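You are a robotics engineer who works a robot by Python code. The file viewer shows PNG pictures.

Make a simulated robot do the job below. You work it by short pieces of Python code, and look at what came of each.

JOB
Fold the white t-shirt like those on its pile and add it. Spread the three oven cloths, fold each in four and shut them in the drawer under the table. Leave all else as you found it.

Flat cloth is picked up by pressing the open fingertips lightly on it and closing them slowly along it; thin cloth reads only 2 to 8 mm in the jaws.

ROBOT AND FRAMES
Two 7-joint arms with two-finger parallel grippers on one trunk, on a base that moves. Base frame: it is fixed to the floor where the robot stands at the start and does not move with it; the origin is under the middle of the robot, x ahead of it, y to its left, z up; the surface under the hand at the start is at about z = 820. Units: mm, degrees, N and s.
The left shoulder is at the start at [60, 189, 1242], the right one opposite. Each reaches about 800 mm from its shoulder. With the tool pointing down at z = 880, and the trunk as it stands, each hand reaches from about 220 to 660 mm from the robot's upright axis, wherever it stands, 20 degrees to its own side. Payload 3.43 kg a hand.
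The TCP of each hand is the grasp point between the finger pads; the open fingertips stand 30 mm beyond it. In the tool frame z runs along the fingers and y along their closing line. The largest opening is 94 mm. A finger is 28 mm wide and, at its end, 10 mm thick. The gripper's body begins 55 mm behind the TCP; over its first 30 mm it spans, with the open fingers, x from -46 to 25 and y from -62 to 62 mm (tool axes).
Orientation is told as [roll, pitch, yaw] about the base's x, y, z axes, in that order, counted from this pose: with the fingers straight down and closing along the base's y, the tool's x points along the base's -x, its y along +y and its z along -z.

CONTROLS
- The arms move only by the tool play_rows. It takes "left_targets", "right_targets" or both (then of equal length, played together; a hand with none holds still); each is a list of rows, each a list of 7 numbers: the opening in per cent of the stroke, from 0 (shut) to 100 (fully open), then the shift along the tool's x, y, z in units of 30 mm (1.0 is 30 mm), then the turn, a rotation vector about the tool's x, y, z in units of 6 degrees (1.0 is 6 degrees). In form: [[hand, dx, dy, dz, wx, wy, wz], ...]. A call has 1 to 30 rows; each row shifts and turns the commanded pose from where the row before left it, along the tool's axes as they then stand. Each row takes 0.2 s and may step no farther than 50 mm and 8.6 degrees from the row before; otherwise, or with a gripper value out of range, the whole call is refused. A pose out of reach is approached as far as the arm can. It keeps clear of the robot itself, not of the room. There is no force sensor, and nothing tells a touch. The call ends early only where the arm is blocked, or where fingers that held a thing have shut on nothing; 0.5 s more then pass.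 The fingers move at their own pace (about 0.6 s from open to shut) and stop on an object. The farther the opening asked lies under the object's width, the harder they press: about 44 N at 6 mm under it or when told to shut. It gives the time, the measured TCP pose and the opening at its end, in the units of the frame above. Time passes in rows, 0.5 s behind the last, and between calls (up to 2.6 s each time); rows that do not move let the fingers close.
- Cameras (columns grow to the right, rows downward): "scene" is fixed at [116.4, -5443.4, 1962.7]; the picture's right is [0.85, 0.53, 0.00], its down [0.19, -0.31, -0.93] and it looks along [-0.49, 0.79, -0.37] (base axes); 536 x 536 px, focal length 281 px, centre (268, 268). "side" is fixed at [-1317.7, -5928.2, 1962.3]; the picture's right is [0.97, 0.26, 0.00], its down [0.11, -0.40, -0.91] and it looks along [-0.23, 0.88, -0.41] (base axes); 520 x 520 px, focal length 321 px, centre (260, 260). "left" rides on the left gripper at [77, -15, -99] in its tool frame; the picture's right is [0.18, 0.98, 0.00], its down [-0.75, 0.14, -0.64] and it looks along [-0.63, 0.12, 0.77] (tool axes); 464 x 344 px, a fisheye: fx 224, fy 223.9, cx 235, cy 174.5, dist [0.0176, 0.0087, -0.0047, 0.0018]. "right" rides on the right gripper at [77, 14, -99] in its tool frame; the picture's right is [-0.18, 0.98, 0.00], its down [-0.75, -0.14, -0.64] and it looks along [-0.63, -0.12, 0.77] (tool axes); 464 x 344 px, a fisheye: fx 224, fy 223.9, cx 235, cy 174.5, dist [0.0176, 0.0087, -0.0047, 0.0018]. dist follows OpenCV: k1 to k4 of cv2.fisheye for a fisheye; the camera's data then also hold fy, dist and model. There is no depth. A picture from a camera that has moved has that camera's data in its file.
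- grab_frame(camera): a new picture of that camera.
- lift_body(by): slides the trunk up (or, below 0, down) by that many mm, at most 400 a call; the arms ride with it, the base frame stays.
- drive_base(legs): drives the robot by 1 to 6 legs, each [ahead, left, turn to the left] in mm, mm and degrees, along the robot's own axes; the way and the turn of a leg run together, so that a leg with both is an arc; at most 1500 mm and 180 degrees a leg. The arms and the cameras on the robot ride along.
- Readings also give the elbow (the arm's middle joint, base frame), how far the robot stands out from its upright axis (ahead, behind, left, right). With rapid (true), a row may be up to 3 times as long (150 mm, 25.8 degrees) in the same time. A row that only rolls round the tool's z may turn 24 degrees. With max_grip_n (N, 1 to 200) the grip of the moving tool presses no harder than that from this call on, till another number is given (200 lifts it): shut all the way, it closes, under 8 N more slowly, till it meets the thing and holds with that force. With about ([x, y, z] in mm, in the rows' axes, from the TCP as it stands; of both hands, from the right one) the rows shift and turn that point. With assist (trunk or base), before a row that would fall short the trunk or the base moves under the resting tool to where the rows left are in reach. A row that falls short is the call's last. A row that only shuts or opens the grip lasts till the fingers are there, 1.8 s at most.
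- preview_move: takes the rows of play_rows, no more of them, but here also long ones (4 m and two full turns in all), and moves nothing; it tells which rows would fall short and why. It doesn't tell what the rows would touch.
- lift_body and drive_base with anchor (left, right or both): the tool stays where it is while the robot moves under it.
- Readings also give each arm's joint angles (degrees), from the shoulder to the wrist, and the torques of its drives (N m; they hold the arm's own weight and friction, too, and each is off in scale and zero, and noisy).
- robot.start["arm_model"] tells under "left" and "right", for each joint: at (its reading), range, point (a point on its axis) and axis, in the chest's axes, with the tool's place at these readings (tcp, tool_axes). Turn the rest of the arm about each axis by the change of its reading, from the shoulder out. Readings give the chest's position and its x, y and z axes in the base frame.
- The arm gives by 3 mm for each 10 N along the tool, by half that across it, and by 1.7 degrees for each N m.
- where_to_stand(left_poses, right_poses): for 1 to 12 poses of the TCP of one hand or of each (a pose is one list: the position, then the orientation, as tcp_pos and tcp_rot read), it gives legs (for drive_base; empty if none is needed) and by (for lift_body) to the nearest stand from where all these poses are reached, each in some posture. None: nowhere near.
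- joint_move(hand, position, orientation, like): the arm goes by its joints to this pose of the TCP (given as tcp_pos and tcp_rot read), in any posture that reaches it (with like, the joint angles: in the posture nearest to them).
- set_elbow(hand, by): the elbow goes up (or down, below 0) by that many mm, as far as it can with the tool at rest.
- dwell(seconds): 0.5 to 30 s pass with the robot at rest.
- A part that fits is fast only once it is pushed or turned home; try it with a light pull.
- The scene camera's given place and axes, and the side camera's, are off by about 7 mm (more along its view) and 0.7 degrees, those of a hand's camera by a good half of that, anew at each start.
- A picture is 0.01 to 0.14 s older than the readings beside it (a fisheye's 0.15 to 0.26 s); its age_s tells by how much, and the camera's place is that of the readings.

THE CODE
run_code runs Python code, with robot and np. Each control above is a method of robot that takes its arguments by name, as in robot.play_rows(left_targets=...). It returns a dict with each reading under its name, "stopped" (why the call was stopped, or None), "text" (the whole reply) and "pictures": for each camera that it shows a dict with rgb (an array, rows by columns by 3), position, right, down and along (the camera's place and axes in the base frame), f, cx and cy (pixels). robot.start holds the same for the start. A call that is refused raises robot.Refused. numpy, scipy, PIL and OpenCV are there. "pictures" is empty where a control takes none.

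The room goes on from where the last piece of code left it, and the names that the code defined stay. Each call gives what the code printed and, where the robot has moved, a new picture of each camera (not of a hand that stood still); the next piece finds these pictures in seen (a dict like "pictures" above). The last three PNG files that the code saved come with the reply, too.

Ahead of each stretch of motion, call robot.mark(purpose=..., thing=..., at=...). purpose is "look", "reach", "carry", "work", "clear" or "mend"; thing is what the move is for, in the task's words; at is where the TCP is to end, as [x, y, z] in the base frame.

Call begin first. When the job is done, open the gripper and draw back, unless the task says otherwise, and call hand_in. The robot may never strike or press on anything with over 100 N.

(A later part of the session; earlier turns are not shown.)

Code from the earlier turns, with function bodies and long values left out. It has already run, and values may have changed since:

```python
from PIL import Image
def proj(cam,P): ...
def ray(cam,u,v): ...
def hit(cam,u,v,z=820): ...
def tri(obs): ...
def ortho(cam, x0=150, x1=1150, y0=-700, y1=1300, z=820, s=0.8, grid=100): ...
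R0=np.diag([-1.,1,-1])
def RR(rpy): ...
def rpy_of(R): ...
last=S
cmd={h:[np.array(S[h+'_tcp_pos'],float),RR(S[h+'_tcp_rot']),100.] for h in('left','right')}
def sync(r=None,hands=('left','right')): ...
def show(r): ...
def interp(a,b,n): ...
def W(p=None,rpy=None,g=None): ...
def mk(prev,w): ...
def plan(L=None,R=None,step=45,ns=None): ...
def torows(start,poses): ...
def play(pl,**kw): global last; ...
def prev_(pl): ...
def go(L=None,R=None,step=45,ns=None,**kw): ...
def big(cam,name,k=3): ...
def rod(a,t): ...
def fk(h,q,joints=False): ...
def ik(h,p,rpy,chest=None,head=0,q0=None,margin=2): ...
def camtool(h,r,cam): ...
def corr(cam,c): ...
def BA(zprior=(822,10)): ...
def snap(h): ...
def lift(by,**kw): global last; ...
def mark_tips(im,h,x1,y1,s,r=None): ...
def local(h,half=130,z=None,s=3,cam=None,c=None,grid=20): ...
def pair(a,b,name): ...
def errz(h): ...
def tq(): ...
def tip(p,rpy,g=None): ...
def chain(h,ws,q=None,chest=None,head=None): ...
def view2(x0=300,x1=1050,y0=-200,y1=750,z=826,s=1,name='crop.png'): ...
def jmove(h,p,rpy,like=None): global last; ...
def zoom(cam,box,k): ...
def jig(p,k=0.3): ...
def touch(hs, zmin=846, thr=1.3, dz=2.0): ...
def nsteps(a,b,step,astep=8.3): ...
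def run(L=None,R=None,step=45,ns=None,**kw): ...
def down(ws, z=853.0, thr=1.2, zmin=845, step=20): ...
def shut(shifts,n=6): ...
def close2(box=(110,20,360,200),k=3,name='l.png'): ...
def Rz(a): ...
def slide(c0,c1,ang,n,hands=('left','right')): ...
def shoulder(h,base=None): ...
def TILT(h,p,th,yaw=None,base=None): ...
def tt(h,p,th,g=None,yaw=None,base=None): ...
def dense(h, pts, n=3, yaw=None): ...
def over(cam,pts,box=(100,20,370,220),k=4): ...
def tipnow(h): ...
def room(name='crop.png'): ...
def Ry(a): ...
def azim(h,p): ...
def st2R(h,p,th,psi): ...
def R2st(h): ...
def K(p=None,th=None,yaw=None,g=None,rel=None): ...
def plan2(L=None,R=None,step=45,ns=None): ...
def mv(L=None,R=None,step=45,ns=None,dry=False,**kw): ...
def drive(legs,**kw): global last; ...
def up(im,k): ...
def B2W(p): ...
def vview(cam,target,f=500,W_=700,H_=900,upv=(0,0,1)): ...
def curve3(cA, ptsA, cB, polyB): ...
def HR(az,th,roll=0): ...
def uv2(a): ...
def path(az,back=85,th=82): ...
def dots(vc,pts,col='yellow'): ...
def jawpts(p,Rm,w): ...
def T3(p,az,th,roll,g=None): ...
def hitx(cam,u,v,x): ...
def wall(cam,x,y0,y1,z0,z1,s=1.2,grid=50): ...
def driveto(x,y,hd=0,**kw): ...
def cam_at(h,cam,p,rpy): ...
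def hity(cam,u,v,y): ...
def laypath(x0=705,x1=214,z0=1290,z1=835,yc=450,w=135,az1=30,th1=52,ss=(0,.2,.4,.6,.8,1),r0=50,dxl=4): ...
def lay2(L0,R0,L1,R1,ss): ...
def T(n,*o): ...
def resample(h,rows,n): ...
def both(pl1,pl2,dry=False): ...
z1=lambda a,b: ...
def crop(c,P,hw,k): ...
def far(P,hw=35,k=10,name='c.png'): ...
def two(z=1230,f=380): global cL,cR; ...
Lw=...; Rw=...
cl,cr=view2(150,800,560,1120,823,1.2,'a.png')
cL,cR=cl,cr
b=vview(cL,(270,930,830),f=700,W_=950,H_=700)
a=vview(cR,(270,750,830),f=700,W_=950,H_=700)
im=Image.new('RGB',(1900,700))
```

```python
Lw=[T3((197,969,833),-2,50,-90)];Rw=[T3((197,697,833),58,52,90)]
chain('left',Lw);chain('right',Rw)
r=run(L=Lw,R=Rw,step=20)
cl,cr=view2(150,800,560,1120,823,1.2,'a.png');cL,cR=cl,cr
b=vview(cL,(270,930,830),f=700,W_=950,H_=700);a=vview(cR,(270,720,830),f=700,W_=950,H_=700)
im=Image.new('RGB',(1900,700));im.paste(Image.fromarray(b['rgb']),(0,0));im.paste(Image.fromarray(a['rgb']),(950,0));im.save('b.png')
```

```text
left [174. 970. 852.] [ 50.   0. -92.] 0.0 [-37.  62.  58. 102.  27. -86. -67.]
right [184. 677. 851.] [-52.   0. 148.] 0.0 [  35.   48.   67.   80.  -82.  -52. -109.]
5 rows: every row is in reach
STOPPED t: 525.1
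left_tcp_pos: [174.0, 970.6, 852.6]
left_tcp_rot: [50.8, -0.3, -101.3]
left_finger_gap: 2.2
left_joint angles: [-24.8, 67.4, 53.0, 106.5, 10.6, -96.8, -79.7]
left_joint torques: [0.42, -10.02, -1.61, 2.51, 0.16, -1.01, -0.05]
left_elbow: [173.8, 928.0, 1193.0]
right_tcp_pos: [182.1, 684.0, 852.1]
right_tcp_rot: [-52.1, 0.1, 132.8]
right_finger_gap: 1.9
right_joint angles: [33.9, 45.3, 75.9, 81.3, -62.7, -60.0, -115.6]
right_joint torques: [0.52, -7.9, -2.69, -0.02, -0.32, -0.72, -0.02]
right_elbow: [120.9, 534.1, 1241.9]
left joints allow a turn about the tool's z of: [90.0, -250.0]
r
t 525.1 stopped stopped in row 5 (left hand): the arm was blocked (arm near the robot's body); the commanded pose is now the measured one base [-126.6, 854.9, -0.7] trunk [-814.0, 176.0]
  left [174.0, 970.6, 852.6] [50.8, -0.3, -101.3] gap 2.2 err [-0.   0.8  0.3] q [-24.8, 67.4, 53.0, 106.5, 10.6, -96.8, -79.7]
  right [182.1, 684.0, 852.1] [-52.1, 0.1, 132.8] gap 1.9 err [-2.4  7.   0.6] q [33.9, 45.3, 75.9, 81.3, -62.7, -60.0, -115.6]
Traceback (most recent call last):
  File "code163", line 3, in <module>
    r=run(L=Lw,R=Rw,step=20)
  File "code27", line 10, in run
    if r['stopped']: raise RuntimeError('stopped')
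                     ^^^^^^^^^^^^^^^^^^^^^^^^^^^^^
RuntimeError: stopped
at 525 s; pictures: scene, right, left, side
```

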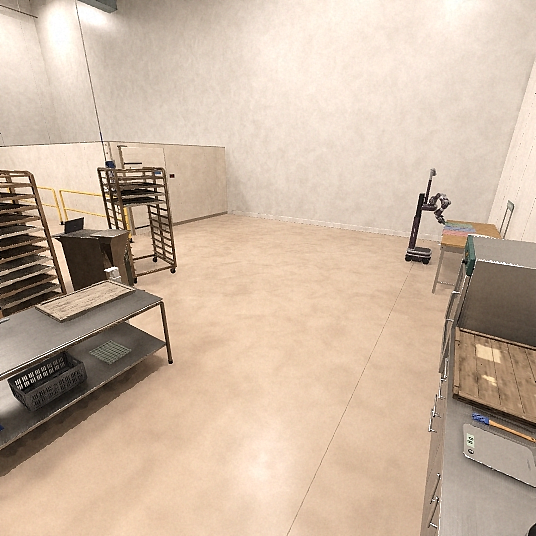

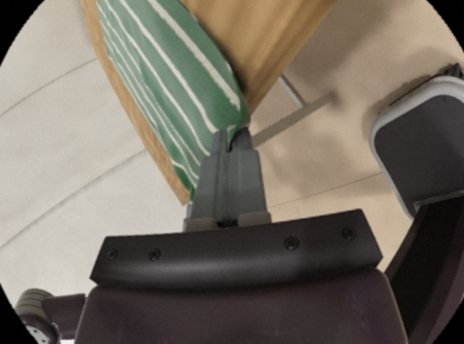

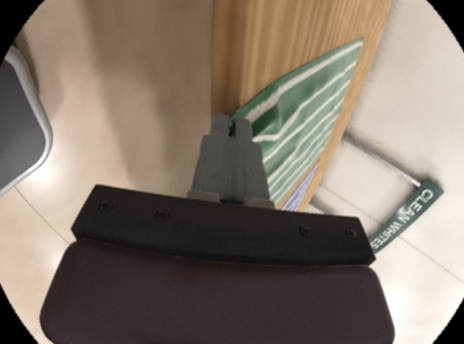

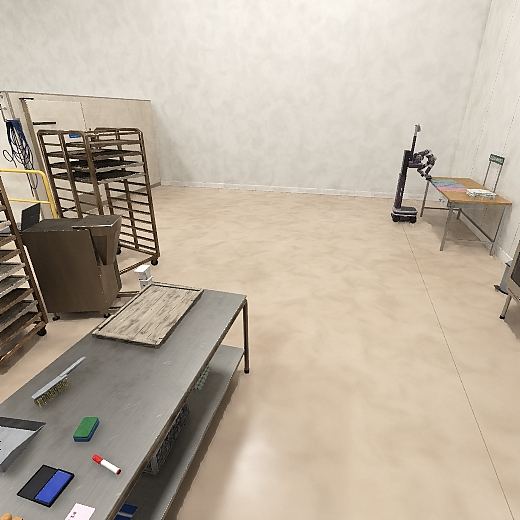

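```python
cl,cr=view2(150,800,560,1120,823,1.2,'a.png');cL,cR=cl,cr
b=vview(cL,(270,930,830),f=700,W_=950,H_=700);a=vview(cR,(270,720,830),f=700,W_=950,H_=700)
im=Image.new('RGB',(1900,700));im.paste(Image.fromarray(b['rgb']),(0,0));im.paste(Image.fromarray(a['rgb']),(950,0));im.save('b.png')
print(cmd['left'][0],cmd['right'][0],last['left_tcp_pos'],last['right_tcp_pos'],tipnow('left'),tipnow('right'))
```

```text
[174.03266631 969.80203697 852.28362829] [184.47253764 676.95186942 851.46984426] [174.0, 970.6, 852.6] [182.1, 684.0, 852.1] [197. 969. 833.] [197. 697. 833.]
at 525 s; pictures: a.png, b.png
```

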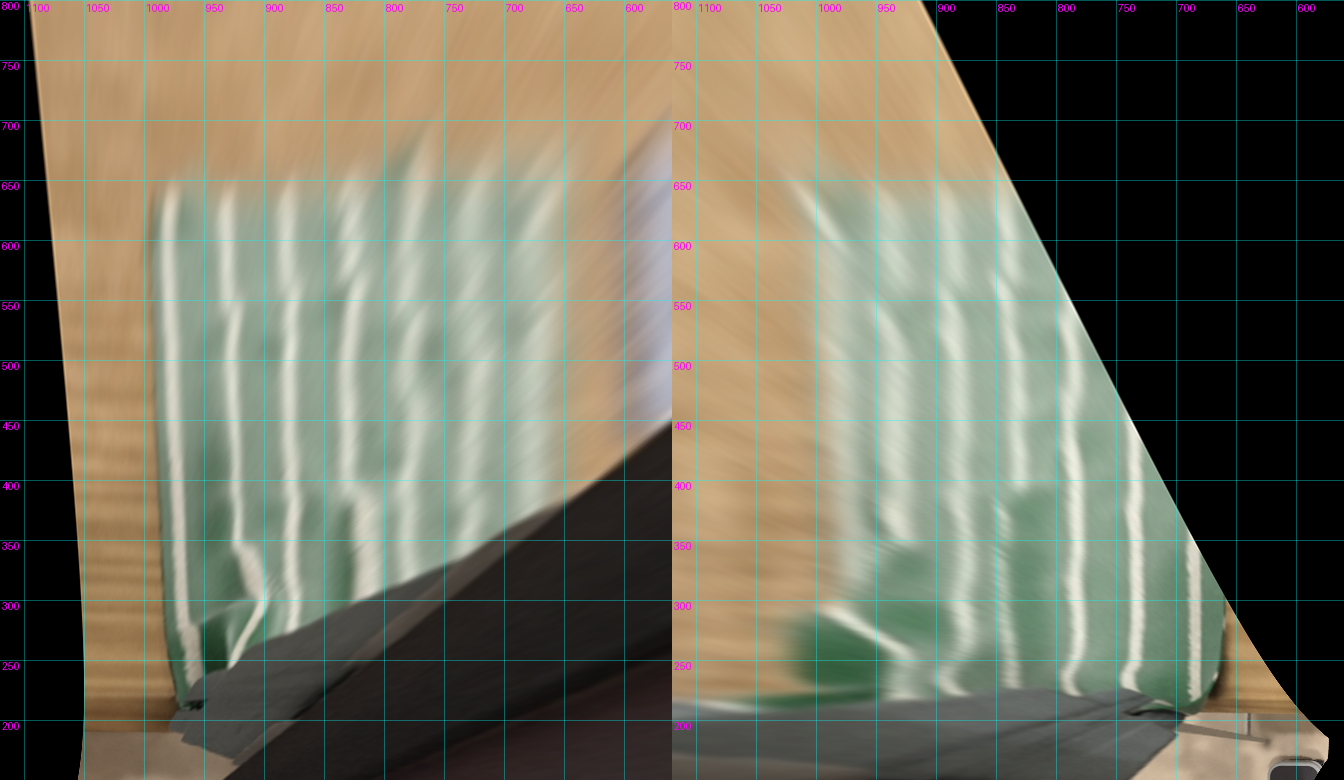

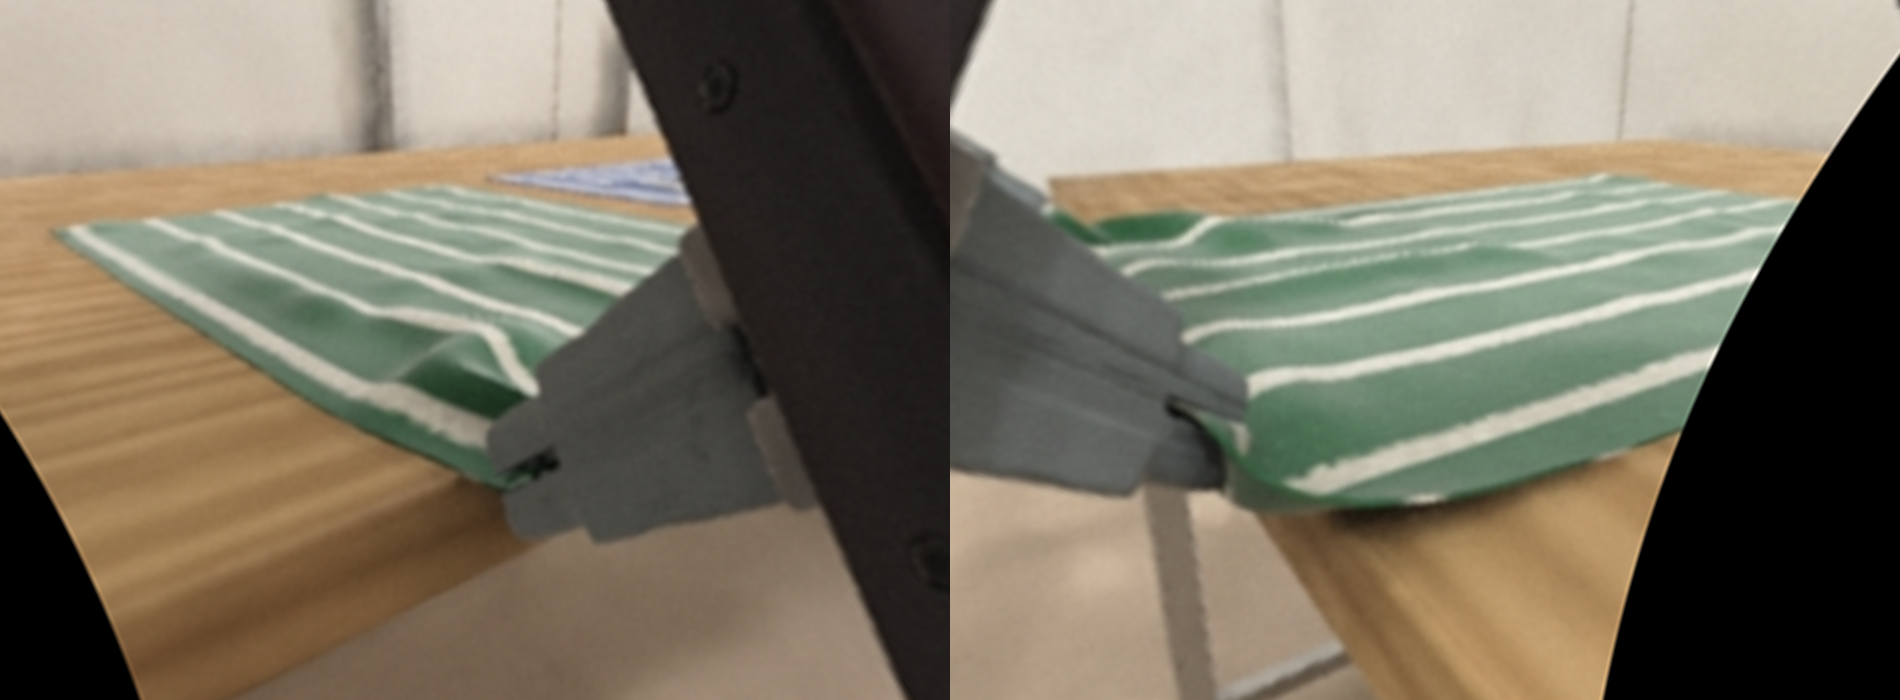

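```python
from scipy.spatial.transform import Rotation as Rot
def rpy2R(r): return Rz(r[2])@Ry(r[1])@Rot.from_euler('x',r[0],degrees=True).as_matrix()@R0
def resync(h): cmd[h]=[np.array(last[h+'_tcp_pos'],float),rpy2R(last[h+'_tcp_rot']),cmd[h][2]]
for h in('left','right'): resync(h)
print(np.round(cmd['left'][1]-HR(-11.3,50.8,-90),2),tipnow('left'),tipnow('right'))
Lw=[T3((195,970,834),-15,48,-90,45),T3((190,972,855),-20,38,-90,45),T3((194,970,892),-20,28,-90,45),T3((240,965,935),-17,18,-90,45),T3((295,958,980),-12,8,-90,45),T3((345,950,1010),-8,0,-90,45)]
Rw=[T3((196,697,834),41,49,90,45),T3((190,694,855),36,38,90,45),T3((194,694,892),30,28,90,45),T3((240,700,935),22,18,90,45),T3((295,706,980),14,8,90,45),T3((345,712,1010),8,0,90,45)]
pl=plan(Lw,Rw,step=[45,25,35,45,45,45],ns=[3,0,0,0,0,0]);r=prev_(pl)
```

```text
[[-0.    0.   -0.  ]
 [-0.    0.   -0.  ]
 [-0.01 -0.    0.  ]] [196.77820452 965.94722453 833.63938083] [199.49109023 700.06048999 833.67147207]
13 rows: left hand would fall short: row 4, 5, 6, 7, 8, 9, 10, 11, 12, 13 (row 4: the arm would meet the robot's body; short by 7.0 mm and 3.0 degrees; another posture of the arm reaches the last pose; with assist the robot looks for a place from which the rows are in reach)
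right hand would fall short: row 11, 12, 13 (row 11: the arm can't take that pose from this posture; short by 17.0 mm and 3.0 degrees; another posture of the arm reaches the last pose; with assist the robot looks for a place from which the rows are in reach)
at 525 s; pictures: scene, side
```

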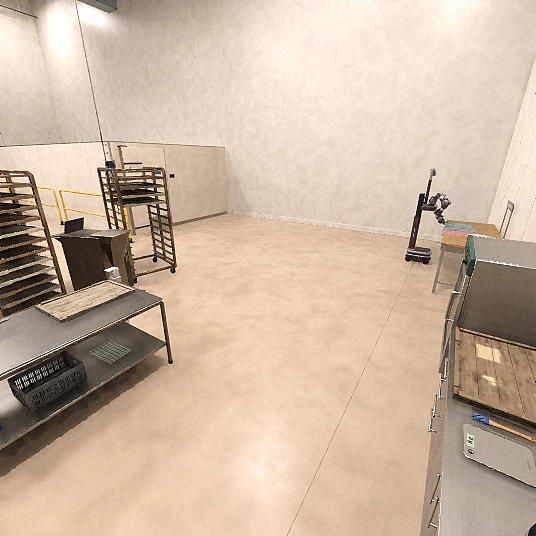

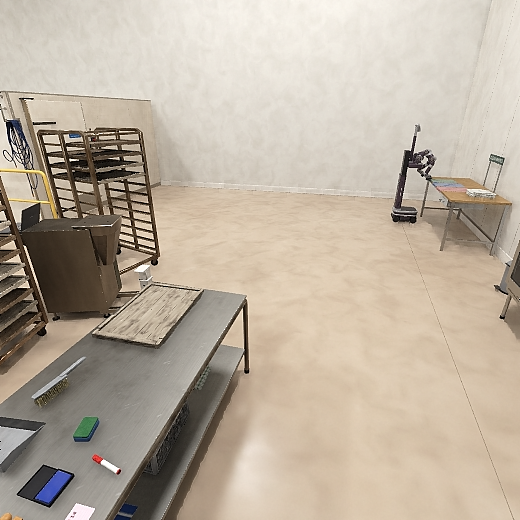

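```python
Lw=[T3((197,969,834),-26,43,-90,45),T3((194,974,852),-32,31,-90,45),T3((198,974,890),-32,20,-90,45),T3((245,968,935),-26,13,-90,45),T3((295,958,975),-18,8,-90,45),T3((345,950,1000),-10,3,-90,45)]
Rw=[T3((196,697,834),41,46,90,45),T3((192,694,852),36,36,90,45),T3((196,694,890),28,25,90,45),T3((240,700,935),18,16,90,45),T3((295,706,975),10,9,90,45),T3((345,712,1000),6,3,90,45)]
pl=plan(Lw,Rw,step=[45,25,35,45,45,45],ns=[3,0,0,0,0,0]);r=prev_(pl);chain('left',Lw);chain('right',Rw)
```

```text
13 rows: left hand would fall short: row 11, 12, 13 (row 11: the arm can't take that pose from this posture; short by 21.0 mm and 3.0 degrees; another posture of the arm reaches the last pose; with assist the robot looks for a place from which the rows are in reach)
right hand would fall short: row 11, 12, 13 (row 11: the arm can't take that pose from this posture; short by 12.0 mm and 2.0 degrees; another posture of the arm reaches the last pose; with assist the robot looks for a place from which the rows are in reach)
left [179. 978. 856.] [  43.   -0. -116.] 0.0 [   0.   61.   50.  111.  -17.  -83. -107.]
left [181. 982. 878.] [  31.    0. -122.] 0.0 [  -0.   51.   43.  120.  -18.  -62. -109.]
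left [189. 979. 918.] [  20.   -0. -122.] 0.0 [  -6.   40.   34.  128.  -13.  -41. -104.]
left [239. 971. 964.] [  13.    0. -116.] 0.0 [-10.  34.  21. 126. -14. -14. -91.]
left [ 291.  959. 1005.] [   8.    0. -108.] 0.0 [ -12.   33.   14.  116.    6.    9. -101.]
left [ 343.  950. 1030.] [   3.    0. -100.] 0.0 [-12.  39.   7. 103.  -0.  28. -87.]
right [180. 683. 855.] [-46.   0. 131.] 0.0 [  28.   40.   77.   86.  -54.  -57. -115.]
right [178. 684. 876.] [-36.   0. 126.] 0.0 [  18.   29.   76.   96.  -38.  -50. -112.]
right [185. 688. 917.] [-25.   0. 118.] 0.0 [   4.   17.   68.  108.  -23.  -37. -102.]
right [232. 697. 964.] [-16.   0. 108.] 0.0 [ -5.  14.  52. 110. -18. -12. -86.]
right [ 290.  705. 1005.] [ -9.  -0. 100.] 0.0 [ -7.  17.  42. 100.   2.  12. -96.]
right [ 343.  712. 1030.] [-3.  0. 96.] 0.0 [ -8.  26.  33.  87.  -0.  32. -89.]
at 525 s; pictures: scene, side
```

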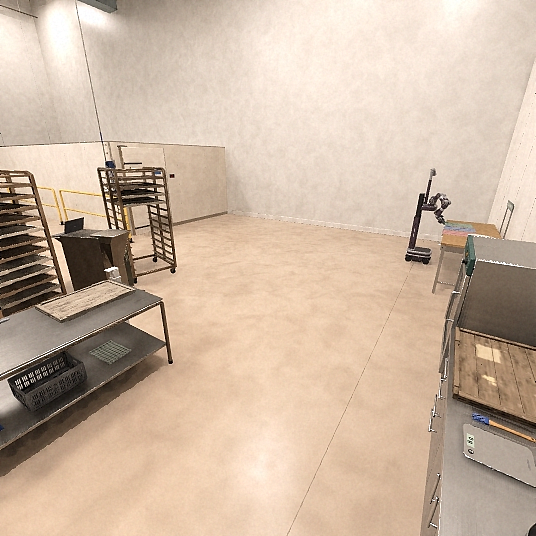

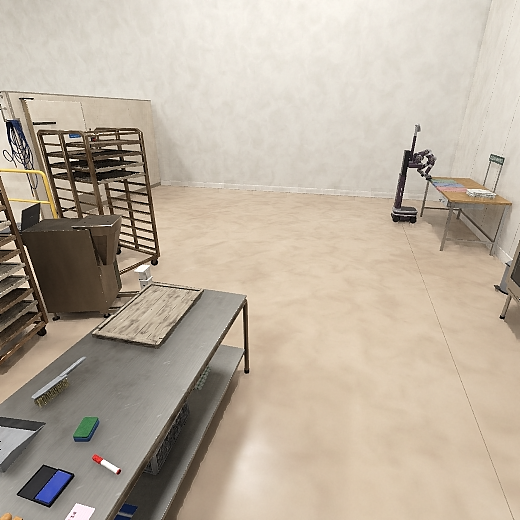

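```python
def cat(*fs):
    # chain plans: each f() is planned from the end of the one before
    keep={h:list(cmd[h]) for h in cmd};out={}
    try:
        for f in fs:
            p=f()
            for h in p: out.setdefault(h,[]).extend(p[h]);cmd[h]=list(p[h][-1])
    finally:
        for h in keep: cmd[h]=keep[h]
    return out
pl=cat(lambda:plan(Lw[:3],Rw[:3],step=[45,25,35],ns=[3,0,0]),lambda:plan2([K((225,965,925),15,-105),K((290,952,975),8,-100),K((345,945,1010),0,-97)],[K((225,700,925),16,105),K((290,708,975),8,100),K((345,715,1010),0,97)]))
r=prev_(pl)
```

```text
14 rows: every row is in reach
at 525 s; pictures: scene, side
```

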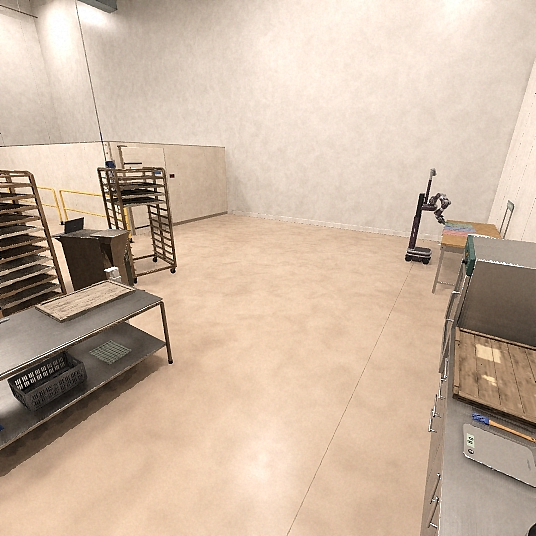

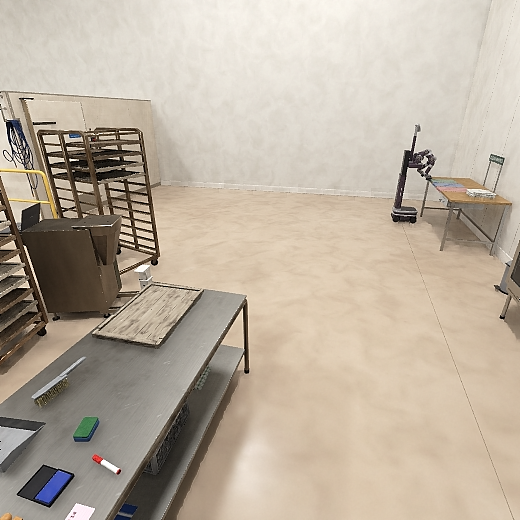

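```python
robot.mark(purpose='clear',thing='green oven cloth',at=[345,830,1040])
r=play(pl)
cL,cR=view2(130,760,560,1080,823,1.6,'a.png')
```

```text
t 529.0 stopped None base [-126.5, 854.9, -0.7] trunk [-814.0, 176.0]
  left [345.9, 944.7, 1039.1] [0.1, 0.0, -96.9] gap 42.2 err [ 0.9 -0.3 -0.9] q [-12.9, 41.3, 2.9, 101.7, -0.1, 33.9, -83.5]
  right [345.9, 715.5, 1039.1] [0.0, 0.0, 97.0] gap 41.9 err [ 0.9  0.5 -0.9] q [-7.6, 25.1, 34.0, 82.7, -0.1, 38.1, -89.7]
at 529 s; pictures: scene, right, left, side, a.png
```

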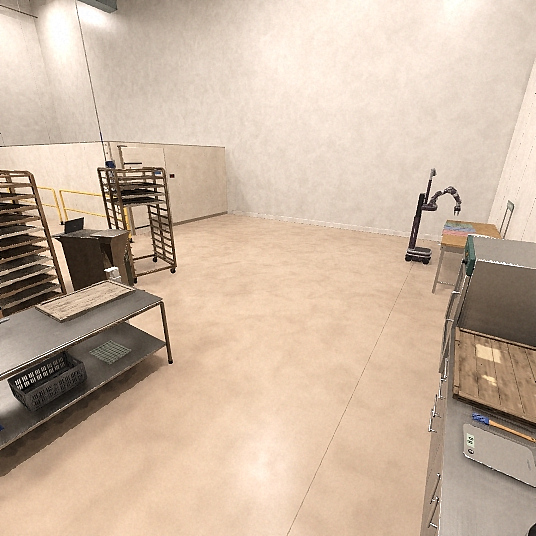

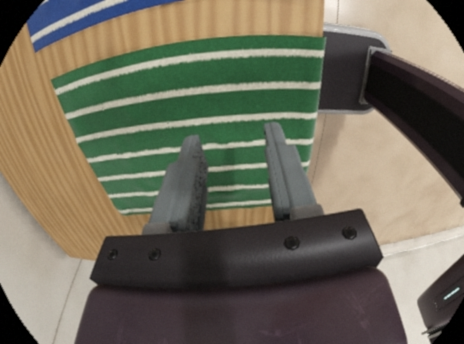

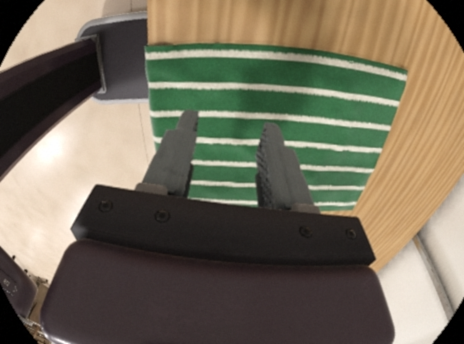

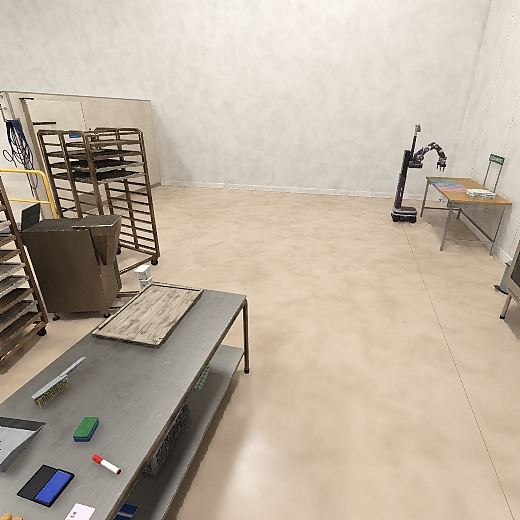

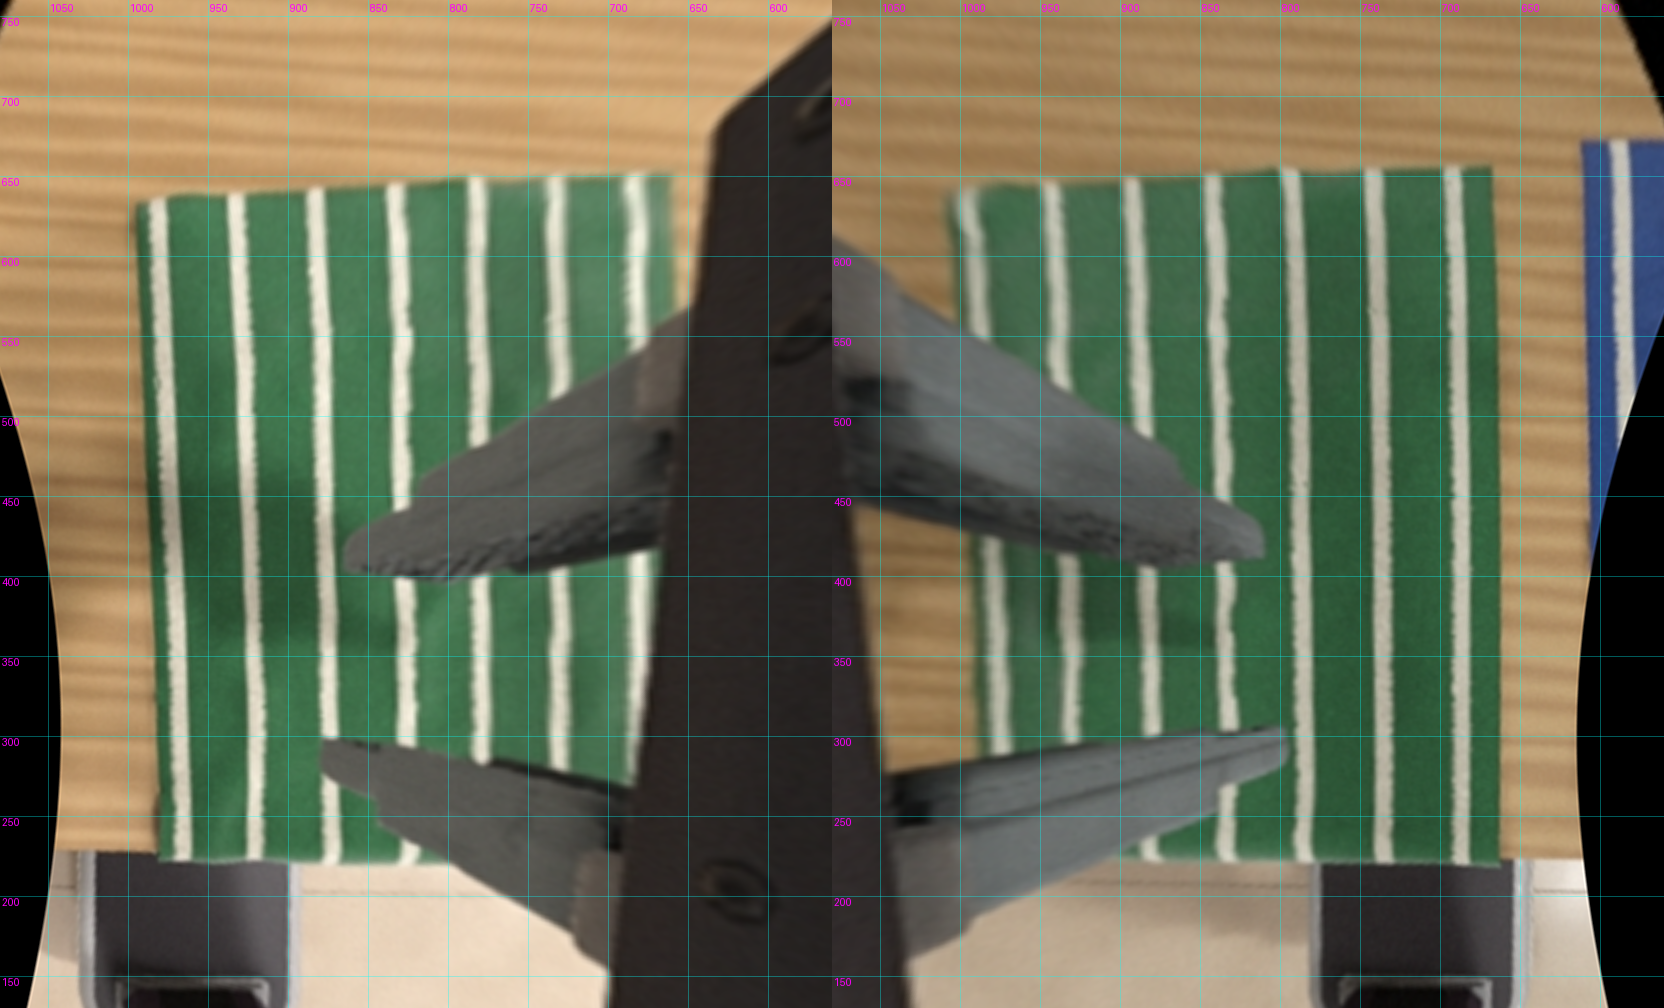

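```python
robot.mark(purpose='reach',thing='green oven cloth',at=[610,830,853])
driveto(80,832,0)
run(L=[W([596,940,930],[0,0,-92],30),W([604,948,885],[0,0,-90],30)],R=[W([612,705,930],[0,0,92],30),W([620,712,885],[0,0,90],30)])
down({'left':([604,948],[0,0,-90],30),'right':([620,712],[0,0,90],30)},z=853.5,thr=2)
cL,cR=view2(480,760,600,1060,823,2,'a.png')
```

```text
t 531.1 stopped None base [70.9, 831.8, 0.7] trunk [-813.0, 177.0]
  left [545.0, 930.1, 1038.2] [0.0, 0.0, -96.1] gap 42.2 err [0. 0. 0.] q [-12.8, 41.5, 2.9, 101.4, -0.1, 34.0, -83.7]
  right [547.8, 700.5, 1038.6] [0.1, 0.0, 97.8] gap 41.9 err [0. 0. 0.] q [-7.6, 25.2, 34.0, 82.6, -0.1, 38.2, -89.8]
5 rows: every row is in reach
t 533.0 stopped None base [70.8, 831.8, 0.7] trunk [-813.0, 177.0]
  left [603.2, 948.0, 885.0] [0.0, 0.1, -90.3] gap 28.2 err [-0.8  0.   0. ] q [-9.2, 69.5, 4.0, 76.2, -0.2, 30.0, -81.3]
  right [619.1, 712.5, 885.6] [0.1, 0.0, 90.1] gap 27.9 err [-0.9  0.5  0.6] q [-7.8, 61.2, 27.3, 54.4, 0.0, 37.0, -82.0]
t 534.1 stopped None base [70.8, 831.8, 0.7] trunk [-813.0, 177.0]
  left [602.4, 948.0, 855.1] [0.2, 0.1, -90.3] gap 28.3 err [-1.6  0.   1.6] q [-9.2, 74.4, 4.4, 72.2, -0.2, 28.7, -81.3]
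  right [619.1, 712.1, 856.5] [-0.2, 0.0, 90.1] gap 27.7 err [-0.9  0.1  3. ] q [-7.7, 66.7, 26.4, 50.7, 0.0, 35.8, -82.1]
t 534.4 stopped None base [70.8, 831.8, 0.7] trunk [-813.0, 177.0]
  left [602.6, 947.7, 854.8] [0.3, 0.1, -90.3] gap 28.1 err [-1.4 -0.3  3.8] q [-9.3, 74.5, 4.3, 72.1, -0.3, 28.7, -81.1]
  right [619.0, 712.1, 856.5] [-0.3, -0.1, 90.1] gap 27.7 err [-1.   0.1  3. ] q [-7.7, 66.8, 26.4, 50.7, 0.0, 35.8, -82.1]
at 534 s; pictures: scene, right, left, side, a.png
```

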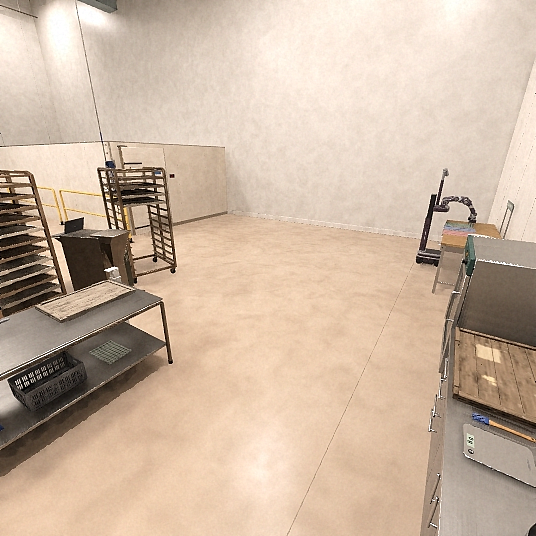

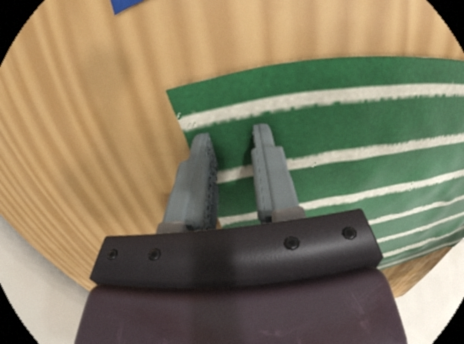

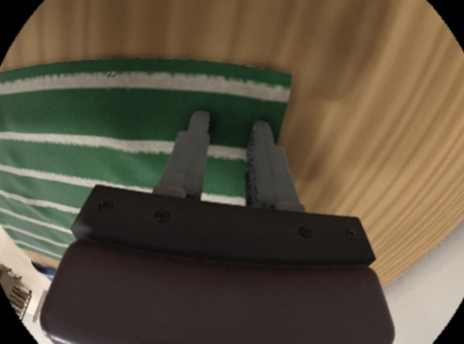

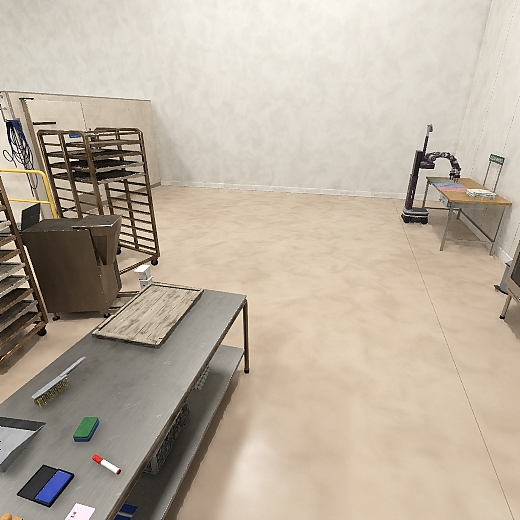

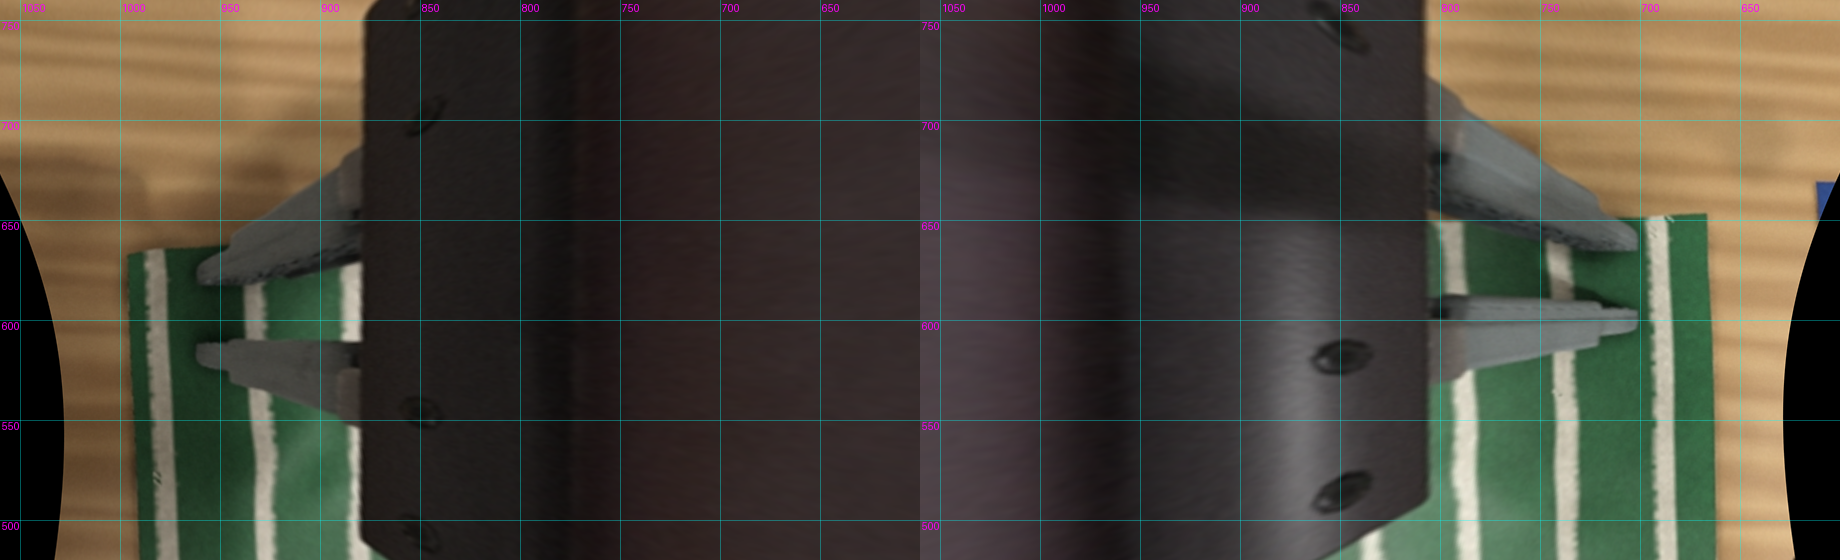

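```python
robot.mark(purpose='work',thing='green oven cloth',at=[647,820,853])
pl=slide(np.array([643,831.]),np.array([679,821.]),-4.5,6);r=prev_(pl)
assert 'every row' in r['text']
play(pl)
cL,cR=view2(480,760,600,1060,823,2,'a.png')
```

```text
6 rows: every row is in reach
t 536.1 stopped None base [70.8, 831.8, 0.7] trunk [-813.0, 177.0]
  left [647.1, 940.4, 854.9] [0.3, 0.1, -94.3] gap 28.1 err [-2.2 -0.3  3.9] q [-9.3, 84.1, -1.5, 56.8, -0.3, 40.2, -85.2]
  right [645.2, 704.7, 856.9] [-0.6, 0.0, 85.6] gap 27.7 err [-1.5  0.5  3.4] q [-6.5, 73.3, 20.9, 43.8, -0.2, 41.3, -78.6]
at 537 s; pictures: scene, right, left, side, a.png
```

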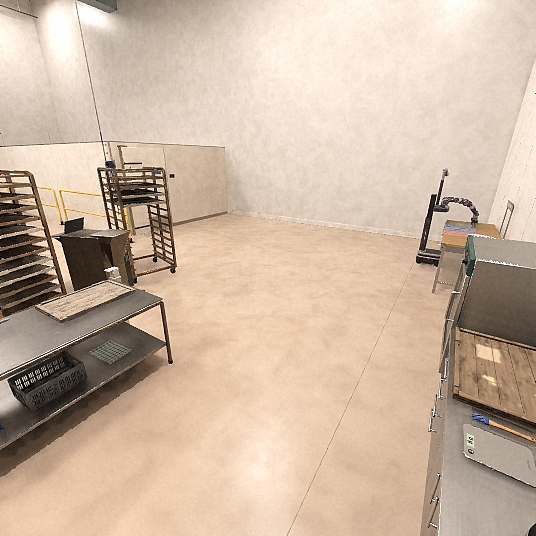

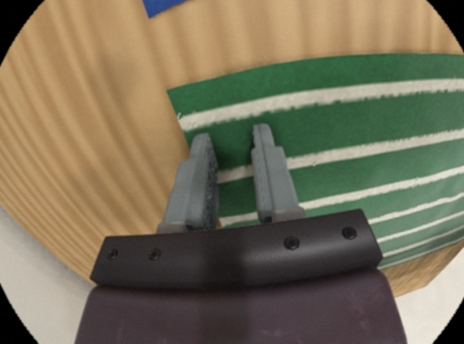

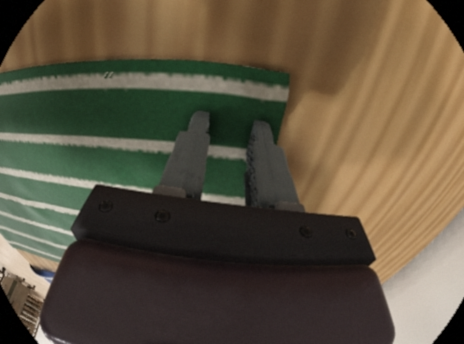

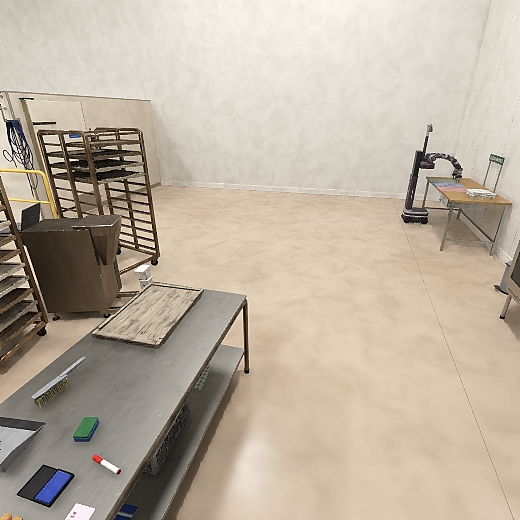

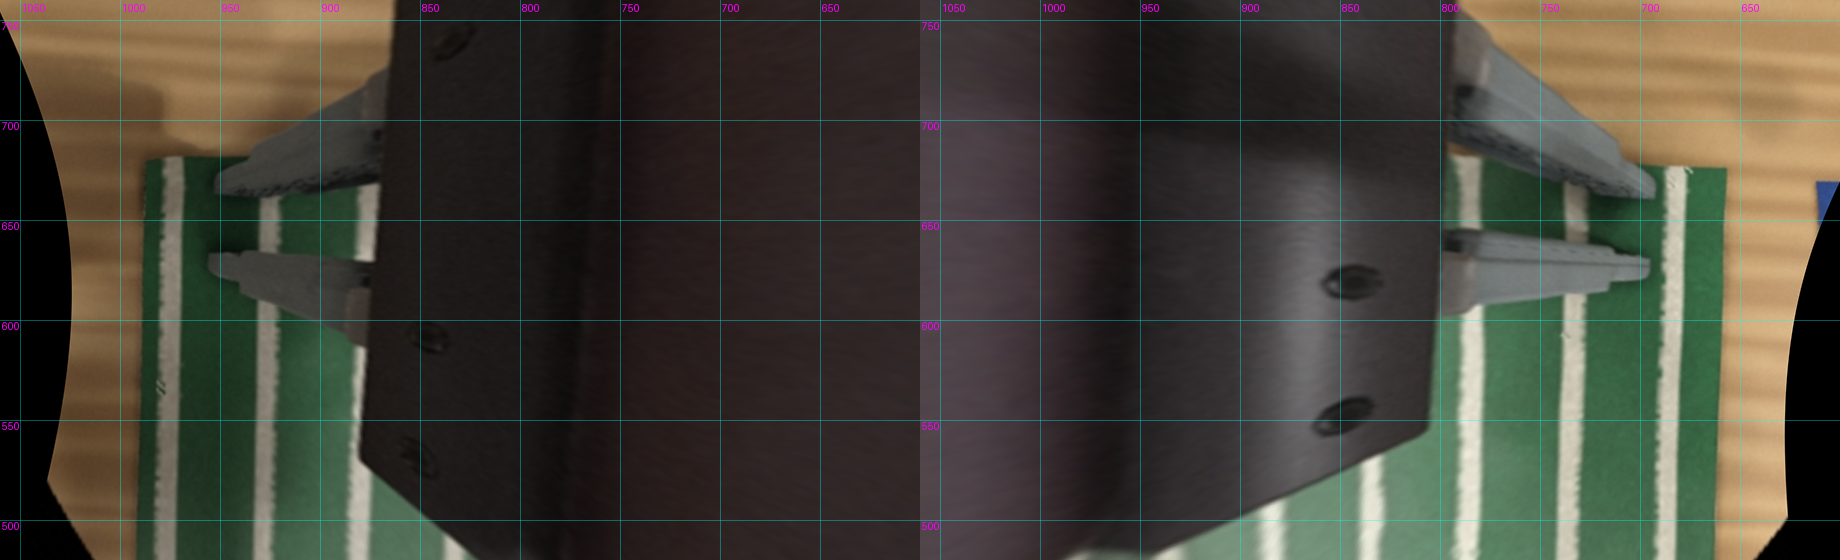

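```python
robot.mark(purpose='reach',thing='green oven cloth',at=[185,822,840])
mv(L=[K((645,941,850),0,-93,40),K((600,946,930),2,-91,55),K((555,950,985),5,-90,64)],R=[K((643,704,850),0,87,40),K((600,702,930),2,89,55),K((555,700,985),5,90,64)],step=[30,45,45])
driveto(-215,825,-1)
cL,cR=view2(130,720,600,1060,823,1.7,'a.png')
```

```text
6 rows: every row is in reach
t 539.7 stopped None base [70.7, 831.8, 0.7] trunk [-813.0, 177.0]
  left [549.4, 950.8, 1016.9] [5.1, -0.7, -90.2] gap 60.0 err [-3.   0.4  2. ] q [-9.9, 39.7, 8.9, 102.2, -0.3, 23.9, -80.4]
  right [548.7, 699.6, 1016.2] [-4.8, -0.6, 89.9] gap 59.7 err [-3.7 -0.1  1.3] q [-7.4, 24.8, 37.5, 84.2, -0.3, 28.5, -81.9]
t 541.8 stopped None base [-206.7, 825.2, -1.2] trunk [-813.0, 177.0]
  left [275.6, 932.6, 1015.6] [4.9, -0.7, -91.7] gap 60.0 err [0. 0. 0.] q [-9.9, 39.9, 8.9, 102.0, -0.3, 24.0, -80.4]
  right [267.6, 681.5, 1015.4] [-4.8, -0.6, 88.4] gap 59.7 err [0. 0. 0.] q [-7.4, 24.8, 37.5, 84.3, -0.3, 28.3, -81.8]
at 542 s; pictures: scene, right, left, side, a.png
```

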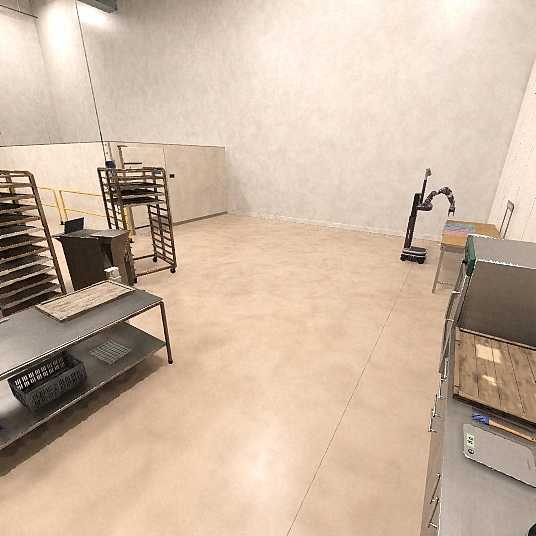

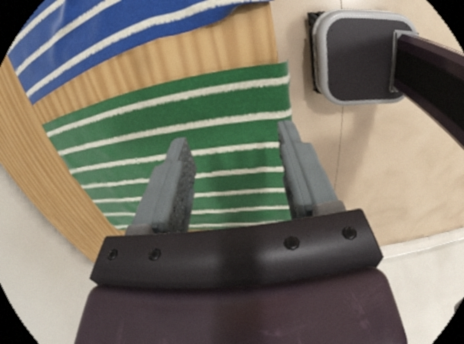

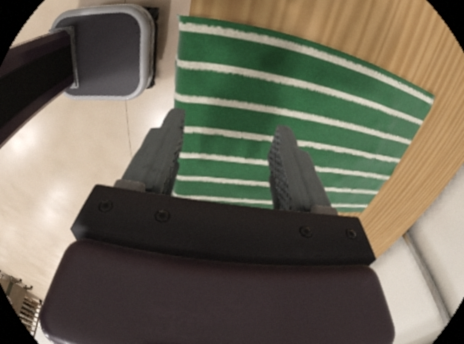

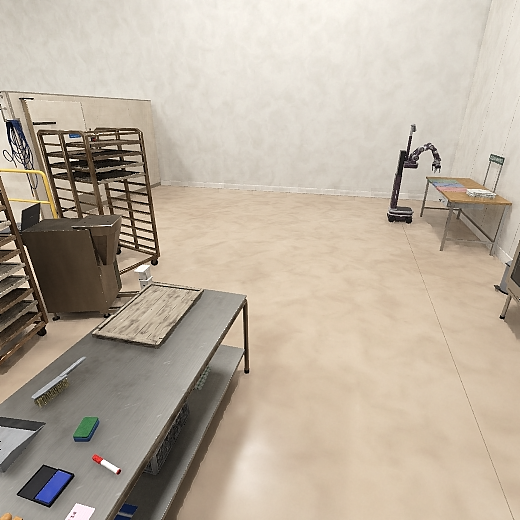

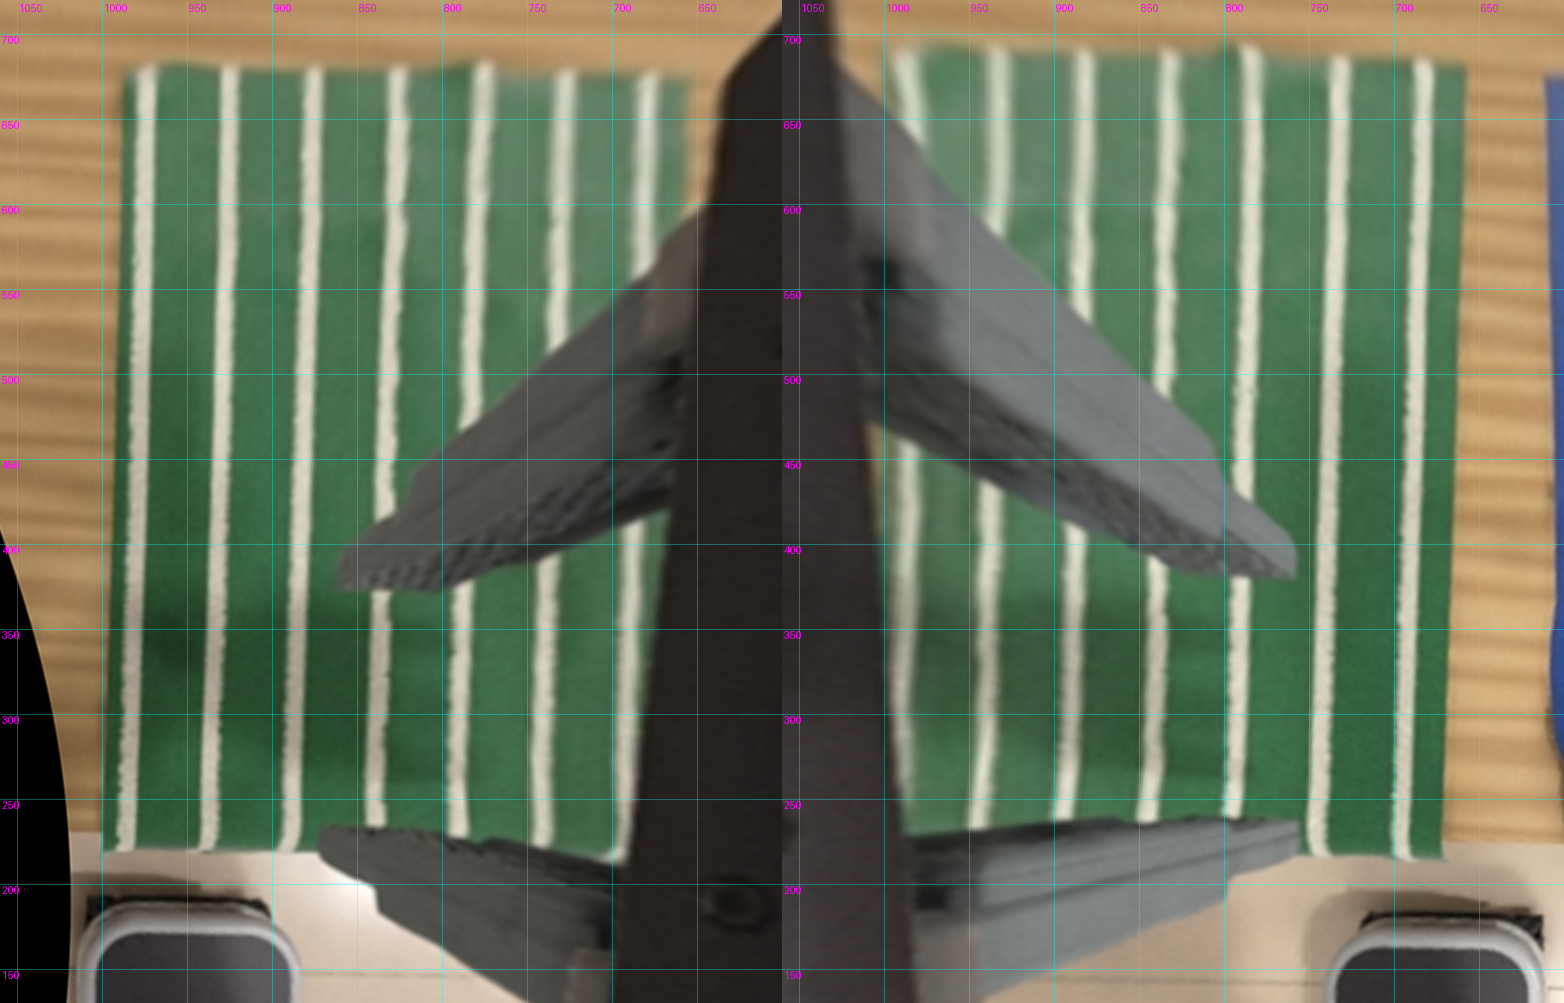

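```python
def eT(y): return 207+0.0195*y
def pregrasp(yl,yr,az=-1,g=64,dry=False):
    el,er=eT(yl),eT(yr)
    pl=cat(lambda:plan2([K((el-20,yl,965),17,-92,g),K((el-57,yl,915),31,-92,g)],[K((er-20,yr,965),17,90,g),K((er-57,yr,915),31,90,g)]),
       lambda:plan([T3((el-52,yl,855),az-2,51,-90,g),T3((el-46,yl,824),az,57,-90,g)],[T3((er-52,yr,855),az+2,51,90,g),T3((er-46,yr,824),az,57,90,g)],step=[40,25]))
    r=prev_(pl)
    if dry or 'every row' not in r['text']: return pl
    play(pl)
def sideviews(name='b.png',dx=25,f=800,z=818):
    global cL,cR,bL,aR
    cL,cR=snap('left'),snap('right');tl,tr=tipnow('left'),tipnow('right')
    bL=vview(cL,(tl[0]+dx,tl[1],z),f=f,W_=950,H_=700);aR=vview(cR,(tr[0]+dx,tr[1],z),f=f,W_=950,H_=700)
    im=Image.new('RGB',(1900,700));im.paste(Image.fromarray(bL['rgb']),(0,0));im.paste(Image.fromarray(aR['rgb']),(950,0));im.save(name)
pl=pregrasp(960,710)
sideviews()
```

```text
9 rows: every row is in reach
t 544.7 stopped None base [-206.7, 825.2, -1.2] trunk [-813.0, 177.0]
  left [152.1, 960.3, 841.3] [57.1, 0.1, -90.9] gap 60.0 err [-2.5 -0.1  1. ] q [-21.0, 62.1, 60.8, 90.6, 17.7, -88.9, -78.6]
  right [151.1, 710.3, 839.9] [-57.1, 0.0, 89.0] gap 59.7 err [ 1.4 -0.1 -0.4] q [-31.6, 48.0, 81.9, 71.3, 27.0, -75.7, -78.8]
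at 545 s; pictures: scene, right, left, side, b.png
```

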